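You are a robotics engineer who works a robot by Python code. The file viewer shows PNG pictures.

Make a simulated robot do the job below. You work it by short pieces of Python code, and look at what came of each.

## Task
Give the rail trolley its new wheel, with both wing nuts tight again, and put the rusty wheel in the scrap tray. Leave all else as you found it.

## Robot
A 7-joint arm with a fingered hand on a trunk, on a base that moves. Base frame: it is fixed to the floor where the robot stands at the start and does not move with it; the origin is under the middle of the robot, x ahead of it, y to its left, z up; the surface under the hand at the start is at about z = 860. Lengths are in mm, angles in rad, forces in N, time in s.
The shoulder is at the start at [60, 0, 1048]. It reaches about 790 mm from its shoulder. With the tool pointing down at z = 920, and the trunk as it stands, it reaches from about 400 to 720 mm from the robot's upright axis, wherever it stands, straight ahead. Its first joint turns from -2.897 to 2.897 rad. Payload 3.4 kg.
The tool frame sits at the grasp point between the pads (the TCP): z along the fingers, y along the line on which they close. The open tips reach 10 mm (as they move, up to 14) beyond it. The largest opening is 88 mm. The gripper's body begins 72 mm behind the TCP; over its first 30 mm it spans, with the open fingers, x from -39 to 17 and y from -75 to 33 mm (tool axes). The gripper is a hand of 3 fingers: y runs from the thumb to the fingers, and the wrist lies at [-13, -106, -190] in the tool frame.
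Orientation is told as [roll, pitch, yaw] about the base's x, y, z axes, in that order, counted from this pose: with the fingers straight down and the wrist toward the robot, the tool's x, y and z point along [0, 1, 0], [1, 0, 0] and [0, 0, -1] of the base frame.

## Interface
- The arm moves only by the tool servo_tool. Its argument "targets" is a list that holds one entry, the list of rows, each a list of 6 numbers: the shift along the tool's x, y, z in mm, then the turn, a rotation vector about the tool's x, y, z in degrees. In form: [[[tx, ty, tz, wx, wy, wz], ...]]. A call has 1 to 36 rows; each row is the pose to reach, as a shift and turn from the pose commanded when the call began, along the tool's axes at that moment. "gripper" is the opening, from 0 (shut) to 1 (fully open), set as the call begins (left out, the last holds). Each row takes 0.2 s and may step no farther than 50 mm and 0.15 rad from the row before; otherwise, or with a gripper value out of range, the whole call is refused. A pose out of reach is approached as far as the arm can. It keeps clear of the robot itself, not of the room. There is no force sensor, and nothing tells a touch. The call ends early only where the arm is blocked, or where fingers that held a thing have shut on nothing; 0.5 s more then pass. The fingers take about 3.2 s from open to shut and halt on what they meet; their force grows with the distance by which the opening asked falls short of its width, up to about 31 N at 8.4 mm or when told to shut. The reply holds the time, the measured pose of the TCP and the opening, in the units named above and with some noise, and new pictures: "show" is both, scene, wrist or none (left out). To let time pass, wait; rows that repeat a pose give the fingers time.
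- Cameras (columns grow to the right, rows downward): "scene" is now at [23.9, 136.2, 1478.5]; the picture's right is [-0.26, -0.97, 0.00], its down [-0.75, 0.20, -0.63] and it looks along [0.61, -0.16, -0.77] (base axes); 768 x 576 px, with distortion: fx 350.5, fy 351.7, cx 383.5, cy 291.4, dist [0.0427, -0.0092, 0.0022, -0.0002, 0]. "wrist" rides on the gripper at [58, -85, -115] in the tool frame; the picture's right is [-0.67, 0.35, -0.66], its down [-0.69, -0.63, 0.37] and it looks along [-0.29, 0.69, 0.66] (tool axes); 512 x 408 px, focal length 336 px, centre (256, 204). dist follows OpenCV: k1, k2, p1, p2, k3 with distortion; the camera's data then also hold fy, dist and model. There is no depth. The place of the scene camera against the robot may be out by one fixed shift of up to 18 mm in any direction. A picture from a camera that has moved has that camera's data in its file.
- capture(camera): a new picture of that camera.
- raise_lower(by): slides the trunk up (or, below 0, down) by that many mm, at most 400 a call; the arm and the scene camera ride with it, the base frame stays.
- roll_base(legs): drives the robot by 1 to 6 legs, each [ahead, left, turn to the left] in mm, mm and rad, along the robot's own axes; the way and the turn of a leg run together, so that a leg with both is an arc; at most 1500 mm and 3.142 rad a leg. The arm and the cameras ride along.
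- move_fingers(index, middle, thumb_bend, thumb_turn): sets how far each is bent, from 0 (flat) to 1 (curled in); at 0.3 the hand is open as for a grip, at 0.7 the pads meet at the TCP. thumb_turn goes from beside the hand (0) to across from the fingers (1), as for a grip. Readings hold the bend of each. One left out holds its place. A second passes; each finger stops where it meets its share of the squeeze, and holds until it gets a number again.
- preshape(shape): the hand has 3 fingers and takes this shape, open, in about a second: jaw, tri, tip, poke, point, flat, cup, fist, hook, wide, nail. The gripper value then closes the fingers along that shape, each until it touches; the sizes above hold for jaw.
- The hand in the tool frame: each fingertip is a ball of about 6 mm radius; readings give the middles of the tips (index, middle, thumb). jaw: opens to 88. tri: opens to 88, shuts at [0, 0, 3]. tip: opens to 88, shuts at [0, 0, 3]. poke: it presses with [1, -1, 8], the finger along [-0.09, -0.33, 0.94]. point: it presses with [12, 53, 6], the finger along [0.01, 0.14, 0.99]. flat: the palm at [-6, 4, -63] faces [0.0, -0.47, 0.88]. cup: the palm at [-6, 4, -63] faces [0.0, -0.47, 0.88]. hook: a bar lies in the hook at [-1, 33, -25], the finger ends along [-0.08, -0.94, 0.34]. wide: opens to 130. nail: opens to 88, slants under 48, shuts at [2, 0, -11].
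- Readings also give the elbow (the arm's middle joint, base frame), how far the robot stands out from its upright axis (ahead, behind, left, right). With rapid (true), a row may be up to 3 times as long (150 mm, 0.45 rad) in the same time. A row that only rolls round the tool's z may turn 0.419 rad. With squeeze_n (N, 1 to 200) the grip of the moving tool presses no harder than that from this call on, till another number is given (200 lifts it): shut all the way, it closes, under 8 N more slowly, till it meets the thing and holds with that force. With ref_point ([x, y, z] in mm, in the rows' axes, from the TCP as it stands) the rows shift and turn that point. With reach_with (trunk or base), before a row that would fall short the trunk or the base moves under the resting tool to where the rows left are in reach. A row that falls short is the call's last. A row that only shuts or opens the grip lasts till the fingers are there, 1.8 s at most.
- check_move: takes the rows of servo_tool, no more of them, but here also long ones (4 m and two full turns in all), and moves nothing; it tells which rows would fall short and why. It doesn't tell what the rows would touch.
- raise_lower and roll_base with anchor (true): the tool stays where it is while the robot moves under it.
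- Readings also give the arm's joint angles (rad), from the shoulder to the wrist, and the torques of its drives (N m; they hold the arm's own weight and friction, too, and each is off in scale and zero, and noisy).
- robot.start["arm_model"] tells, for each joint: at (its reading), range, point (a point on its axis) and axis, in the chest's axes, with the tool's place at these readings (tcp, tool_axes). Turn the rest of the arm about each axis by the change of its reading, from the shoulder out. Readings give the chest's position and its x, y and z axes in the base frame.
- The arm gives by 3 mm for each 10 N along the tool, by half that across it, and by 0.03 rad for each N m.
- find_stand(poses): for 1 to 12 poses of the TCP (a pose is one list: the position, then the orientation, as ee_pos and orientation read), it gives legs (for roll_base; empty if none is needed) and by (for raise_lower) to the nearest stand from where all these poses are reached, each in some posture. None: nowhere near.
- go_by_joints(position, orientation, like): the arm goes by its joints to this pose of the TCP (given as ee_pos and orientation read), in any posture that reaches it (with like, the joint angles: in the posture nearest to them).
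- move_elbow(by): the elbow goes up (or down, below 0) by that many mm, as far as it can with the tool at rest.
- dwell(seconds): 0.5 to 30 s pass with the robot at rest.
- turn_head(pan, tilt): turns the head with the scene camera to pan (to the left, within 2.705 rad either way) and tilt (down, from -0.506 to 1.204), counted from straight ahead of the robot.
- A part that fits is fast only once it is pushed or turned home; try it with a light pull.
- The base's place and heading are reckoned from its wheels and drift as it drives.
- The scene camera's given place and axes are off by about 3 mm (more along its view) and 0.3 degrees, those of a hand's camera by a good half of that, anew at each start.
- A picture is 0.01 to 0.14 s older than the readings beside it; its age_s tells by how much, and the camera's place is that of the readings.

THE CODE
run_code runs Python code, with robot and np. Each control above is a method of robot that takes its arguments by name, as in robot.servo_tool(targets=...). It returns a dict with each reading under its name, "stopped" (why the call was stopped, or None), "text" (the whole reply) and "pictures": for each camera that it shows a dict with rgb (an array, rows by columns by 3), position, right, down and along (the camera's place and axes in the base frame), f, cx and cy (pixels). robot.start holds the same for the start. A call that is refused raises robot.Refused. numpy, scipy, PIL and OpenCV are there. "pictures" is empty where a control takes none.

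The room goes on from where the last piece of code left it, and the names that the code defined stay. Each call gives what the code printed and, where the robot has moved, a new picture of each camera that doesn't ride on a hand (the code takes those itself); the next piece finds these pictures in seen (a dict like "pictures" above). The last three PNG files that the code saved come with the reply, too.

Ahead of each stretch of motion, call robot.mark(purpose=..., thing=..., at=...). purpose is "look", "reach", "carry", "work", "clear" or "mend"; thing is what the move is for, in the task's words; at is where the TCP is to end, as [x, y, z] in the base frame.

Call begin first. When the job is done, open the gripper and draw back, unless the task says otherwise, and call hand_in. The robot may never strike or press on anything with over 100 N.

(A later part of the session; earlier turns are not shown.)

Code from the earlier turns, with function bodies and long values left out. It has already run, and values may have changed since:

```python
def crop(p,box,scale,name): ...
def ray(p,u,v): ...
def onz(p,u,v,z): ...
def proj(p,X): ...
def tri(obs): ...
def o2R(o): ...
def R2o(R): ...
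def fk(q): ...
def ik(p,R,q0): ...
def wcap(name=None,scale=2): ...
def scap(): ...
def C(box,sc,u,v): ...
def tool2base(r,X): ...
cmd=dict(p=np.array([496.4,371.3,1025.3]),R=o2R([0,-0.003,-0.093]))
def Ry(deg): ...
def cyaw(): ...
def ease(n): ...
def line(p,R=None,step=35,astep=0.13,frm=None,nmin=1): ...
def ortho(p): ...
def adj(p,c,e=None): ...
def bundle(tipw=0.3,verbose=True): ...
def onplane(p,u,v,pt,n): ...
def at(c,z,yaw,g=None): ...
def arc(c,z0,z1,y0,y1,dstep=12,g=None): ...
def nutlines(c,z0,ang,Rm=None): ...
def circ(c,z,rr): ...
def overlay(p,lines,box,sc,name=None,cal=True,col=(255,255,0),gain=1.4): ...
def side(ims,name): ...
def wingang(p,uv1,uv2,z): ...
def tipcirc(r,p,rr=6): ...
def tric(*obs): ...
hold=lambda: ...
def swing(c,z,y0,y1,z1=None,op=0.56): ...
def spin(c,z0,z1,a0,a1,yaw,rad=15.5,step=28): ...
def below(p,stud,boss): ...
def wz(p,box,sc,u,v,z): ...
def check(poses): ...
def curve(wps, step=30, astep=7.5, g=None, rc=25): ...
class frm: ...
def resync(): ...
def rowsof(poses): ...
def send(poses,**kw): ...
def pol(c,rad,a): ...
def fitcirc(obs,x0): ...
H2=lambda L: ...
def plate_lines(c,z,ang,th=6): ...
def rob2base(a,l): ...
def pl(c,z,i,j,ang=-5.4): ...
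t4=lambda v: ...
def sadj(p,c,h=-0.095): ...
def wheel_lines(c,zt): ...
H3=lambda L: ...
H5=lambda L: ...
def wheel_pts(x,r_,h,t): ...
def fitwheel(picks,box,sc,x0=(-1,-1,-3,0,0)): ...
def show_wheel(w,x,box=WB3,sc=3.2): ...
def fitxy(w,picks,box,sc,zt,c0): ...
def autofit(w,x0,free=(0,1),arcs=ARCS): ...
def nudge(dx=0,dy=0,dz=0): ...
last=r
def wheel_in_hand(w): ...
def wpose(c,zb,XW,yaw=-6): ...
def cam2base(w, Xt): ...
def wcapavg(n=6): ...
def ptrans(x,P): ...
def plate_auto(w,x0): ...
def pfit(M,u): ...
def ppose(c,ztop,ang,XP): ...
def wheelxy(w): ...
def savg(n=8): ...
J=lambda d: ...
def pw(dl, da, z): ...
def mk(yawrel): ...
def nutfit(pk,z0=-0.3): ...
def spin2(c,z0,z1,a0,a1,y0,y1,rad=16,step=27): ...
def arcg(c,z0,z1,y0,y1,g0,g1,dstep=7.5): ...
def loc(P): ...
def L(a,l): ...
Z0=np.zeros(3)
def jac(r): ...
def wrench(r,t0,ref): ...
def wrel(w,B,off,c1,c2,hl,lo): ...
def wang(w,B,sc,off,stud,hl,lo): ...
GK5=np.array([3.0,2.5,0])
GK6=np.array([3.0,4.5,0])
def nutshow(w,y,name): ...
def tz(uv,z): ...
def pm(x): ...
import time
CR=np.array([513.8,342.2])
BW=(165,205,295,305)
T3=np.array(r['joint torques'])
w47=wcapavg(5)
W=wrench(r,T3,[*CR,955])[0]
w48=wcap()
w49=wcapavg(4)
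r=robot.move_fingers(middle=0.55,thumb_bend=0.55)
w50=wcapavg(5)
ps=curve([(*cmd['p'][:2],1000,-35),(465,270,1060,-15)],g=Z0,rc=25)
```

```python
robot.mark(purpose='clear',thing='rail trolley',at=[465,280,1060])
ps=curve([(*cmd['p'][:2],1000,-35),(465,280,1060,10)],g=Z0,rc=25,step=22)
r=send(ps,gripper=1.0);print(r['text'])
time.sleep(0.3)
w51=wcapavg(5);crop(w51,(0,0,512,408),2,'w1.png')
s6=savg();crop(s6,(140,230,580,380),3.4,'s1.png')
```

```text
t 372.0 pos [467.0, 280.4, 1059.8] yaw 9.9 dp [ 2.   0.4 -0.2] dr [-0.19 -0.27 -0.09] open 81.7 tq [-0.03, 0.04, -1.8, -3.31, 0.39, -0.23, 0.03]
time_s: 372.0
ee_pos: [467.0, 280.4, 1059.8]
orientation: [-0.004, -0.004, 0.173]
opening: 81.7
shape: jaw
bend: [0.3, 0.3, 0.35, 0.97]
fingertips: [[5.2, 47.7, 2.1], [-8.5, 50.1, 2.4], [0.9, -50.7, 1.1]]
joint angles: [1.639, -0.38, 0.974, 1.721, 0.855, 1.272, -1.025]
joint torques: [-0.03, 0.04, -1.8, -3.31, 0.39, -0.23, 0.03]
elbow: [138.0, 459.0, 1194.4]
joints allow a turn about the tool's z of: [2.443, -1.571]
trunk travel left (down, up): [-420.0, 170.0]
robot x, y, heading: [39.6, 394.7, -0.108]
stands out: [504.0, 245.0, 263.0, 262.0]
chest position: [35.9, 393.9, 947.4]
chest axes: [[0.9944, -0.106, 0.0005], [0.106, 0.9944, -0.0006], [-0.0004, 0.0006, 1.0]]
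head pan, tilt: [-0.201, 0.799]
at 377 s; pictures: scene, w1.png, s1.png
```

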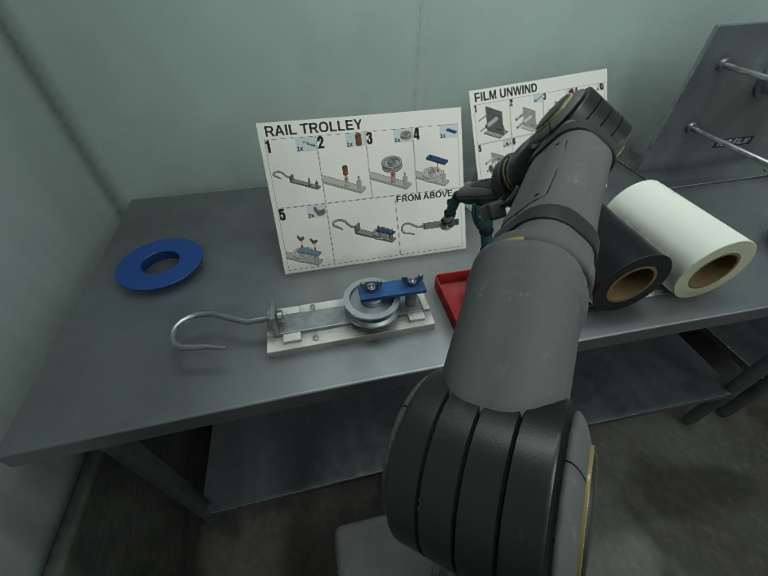

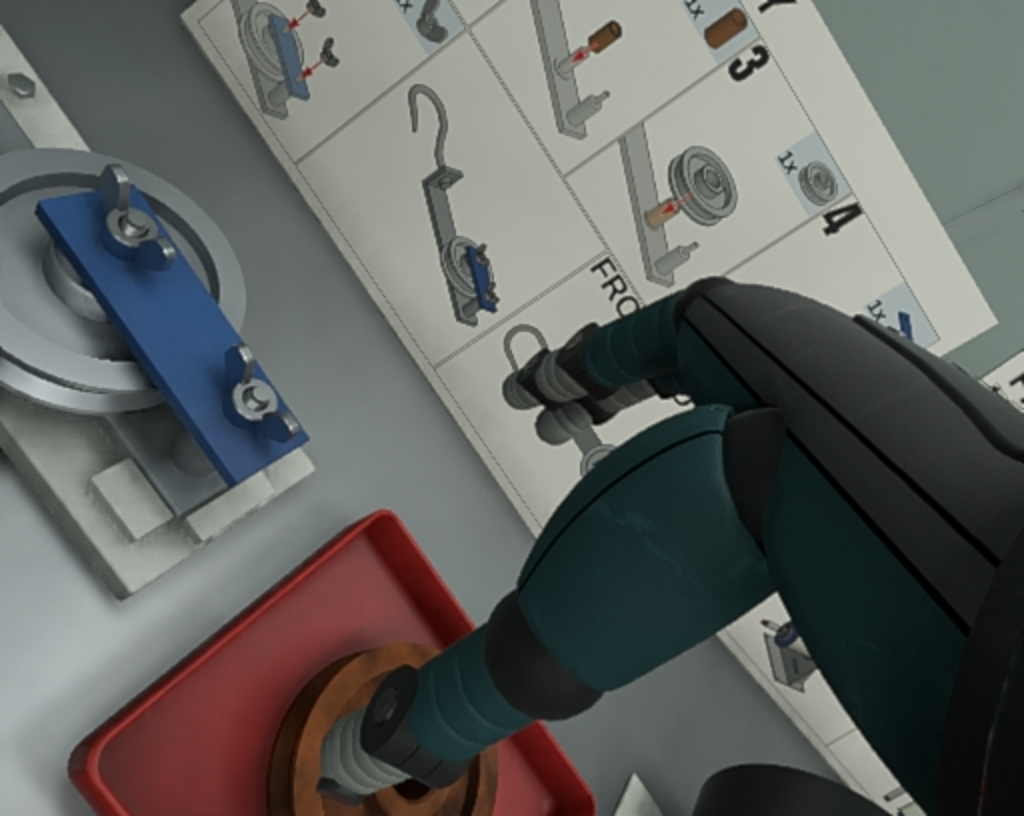

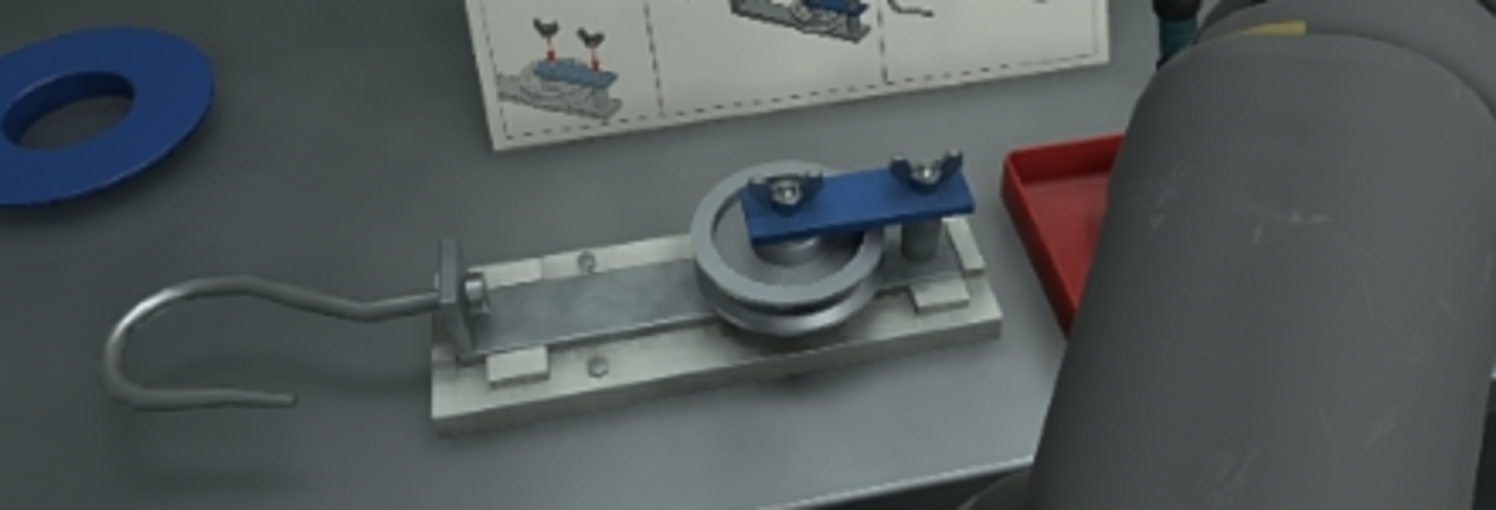

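Request:
hand_in()

```text
Handed in.
```

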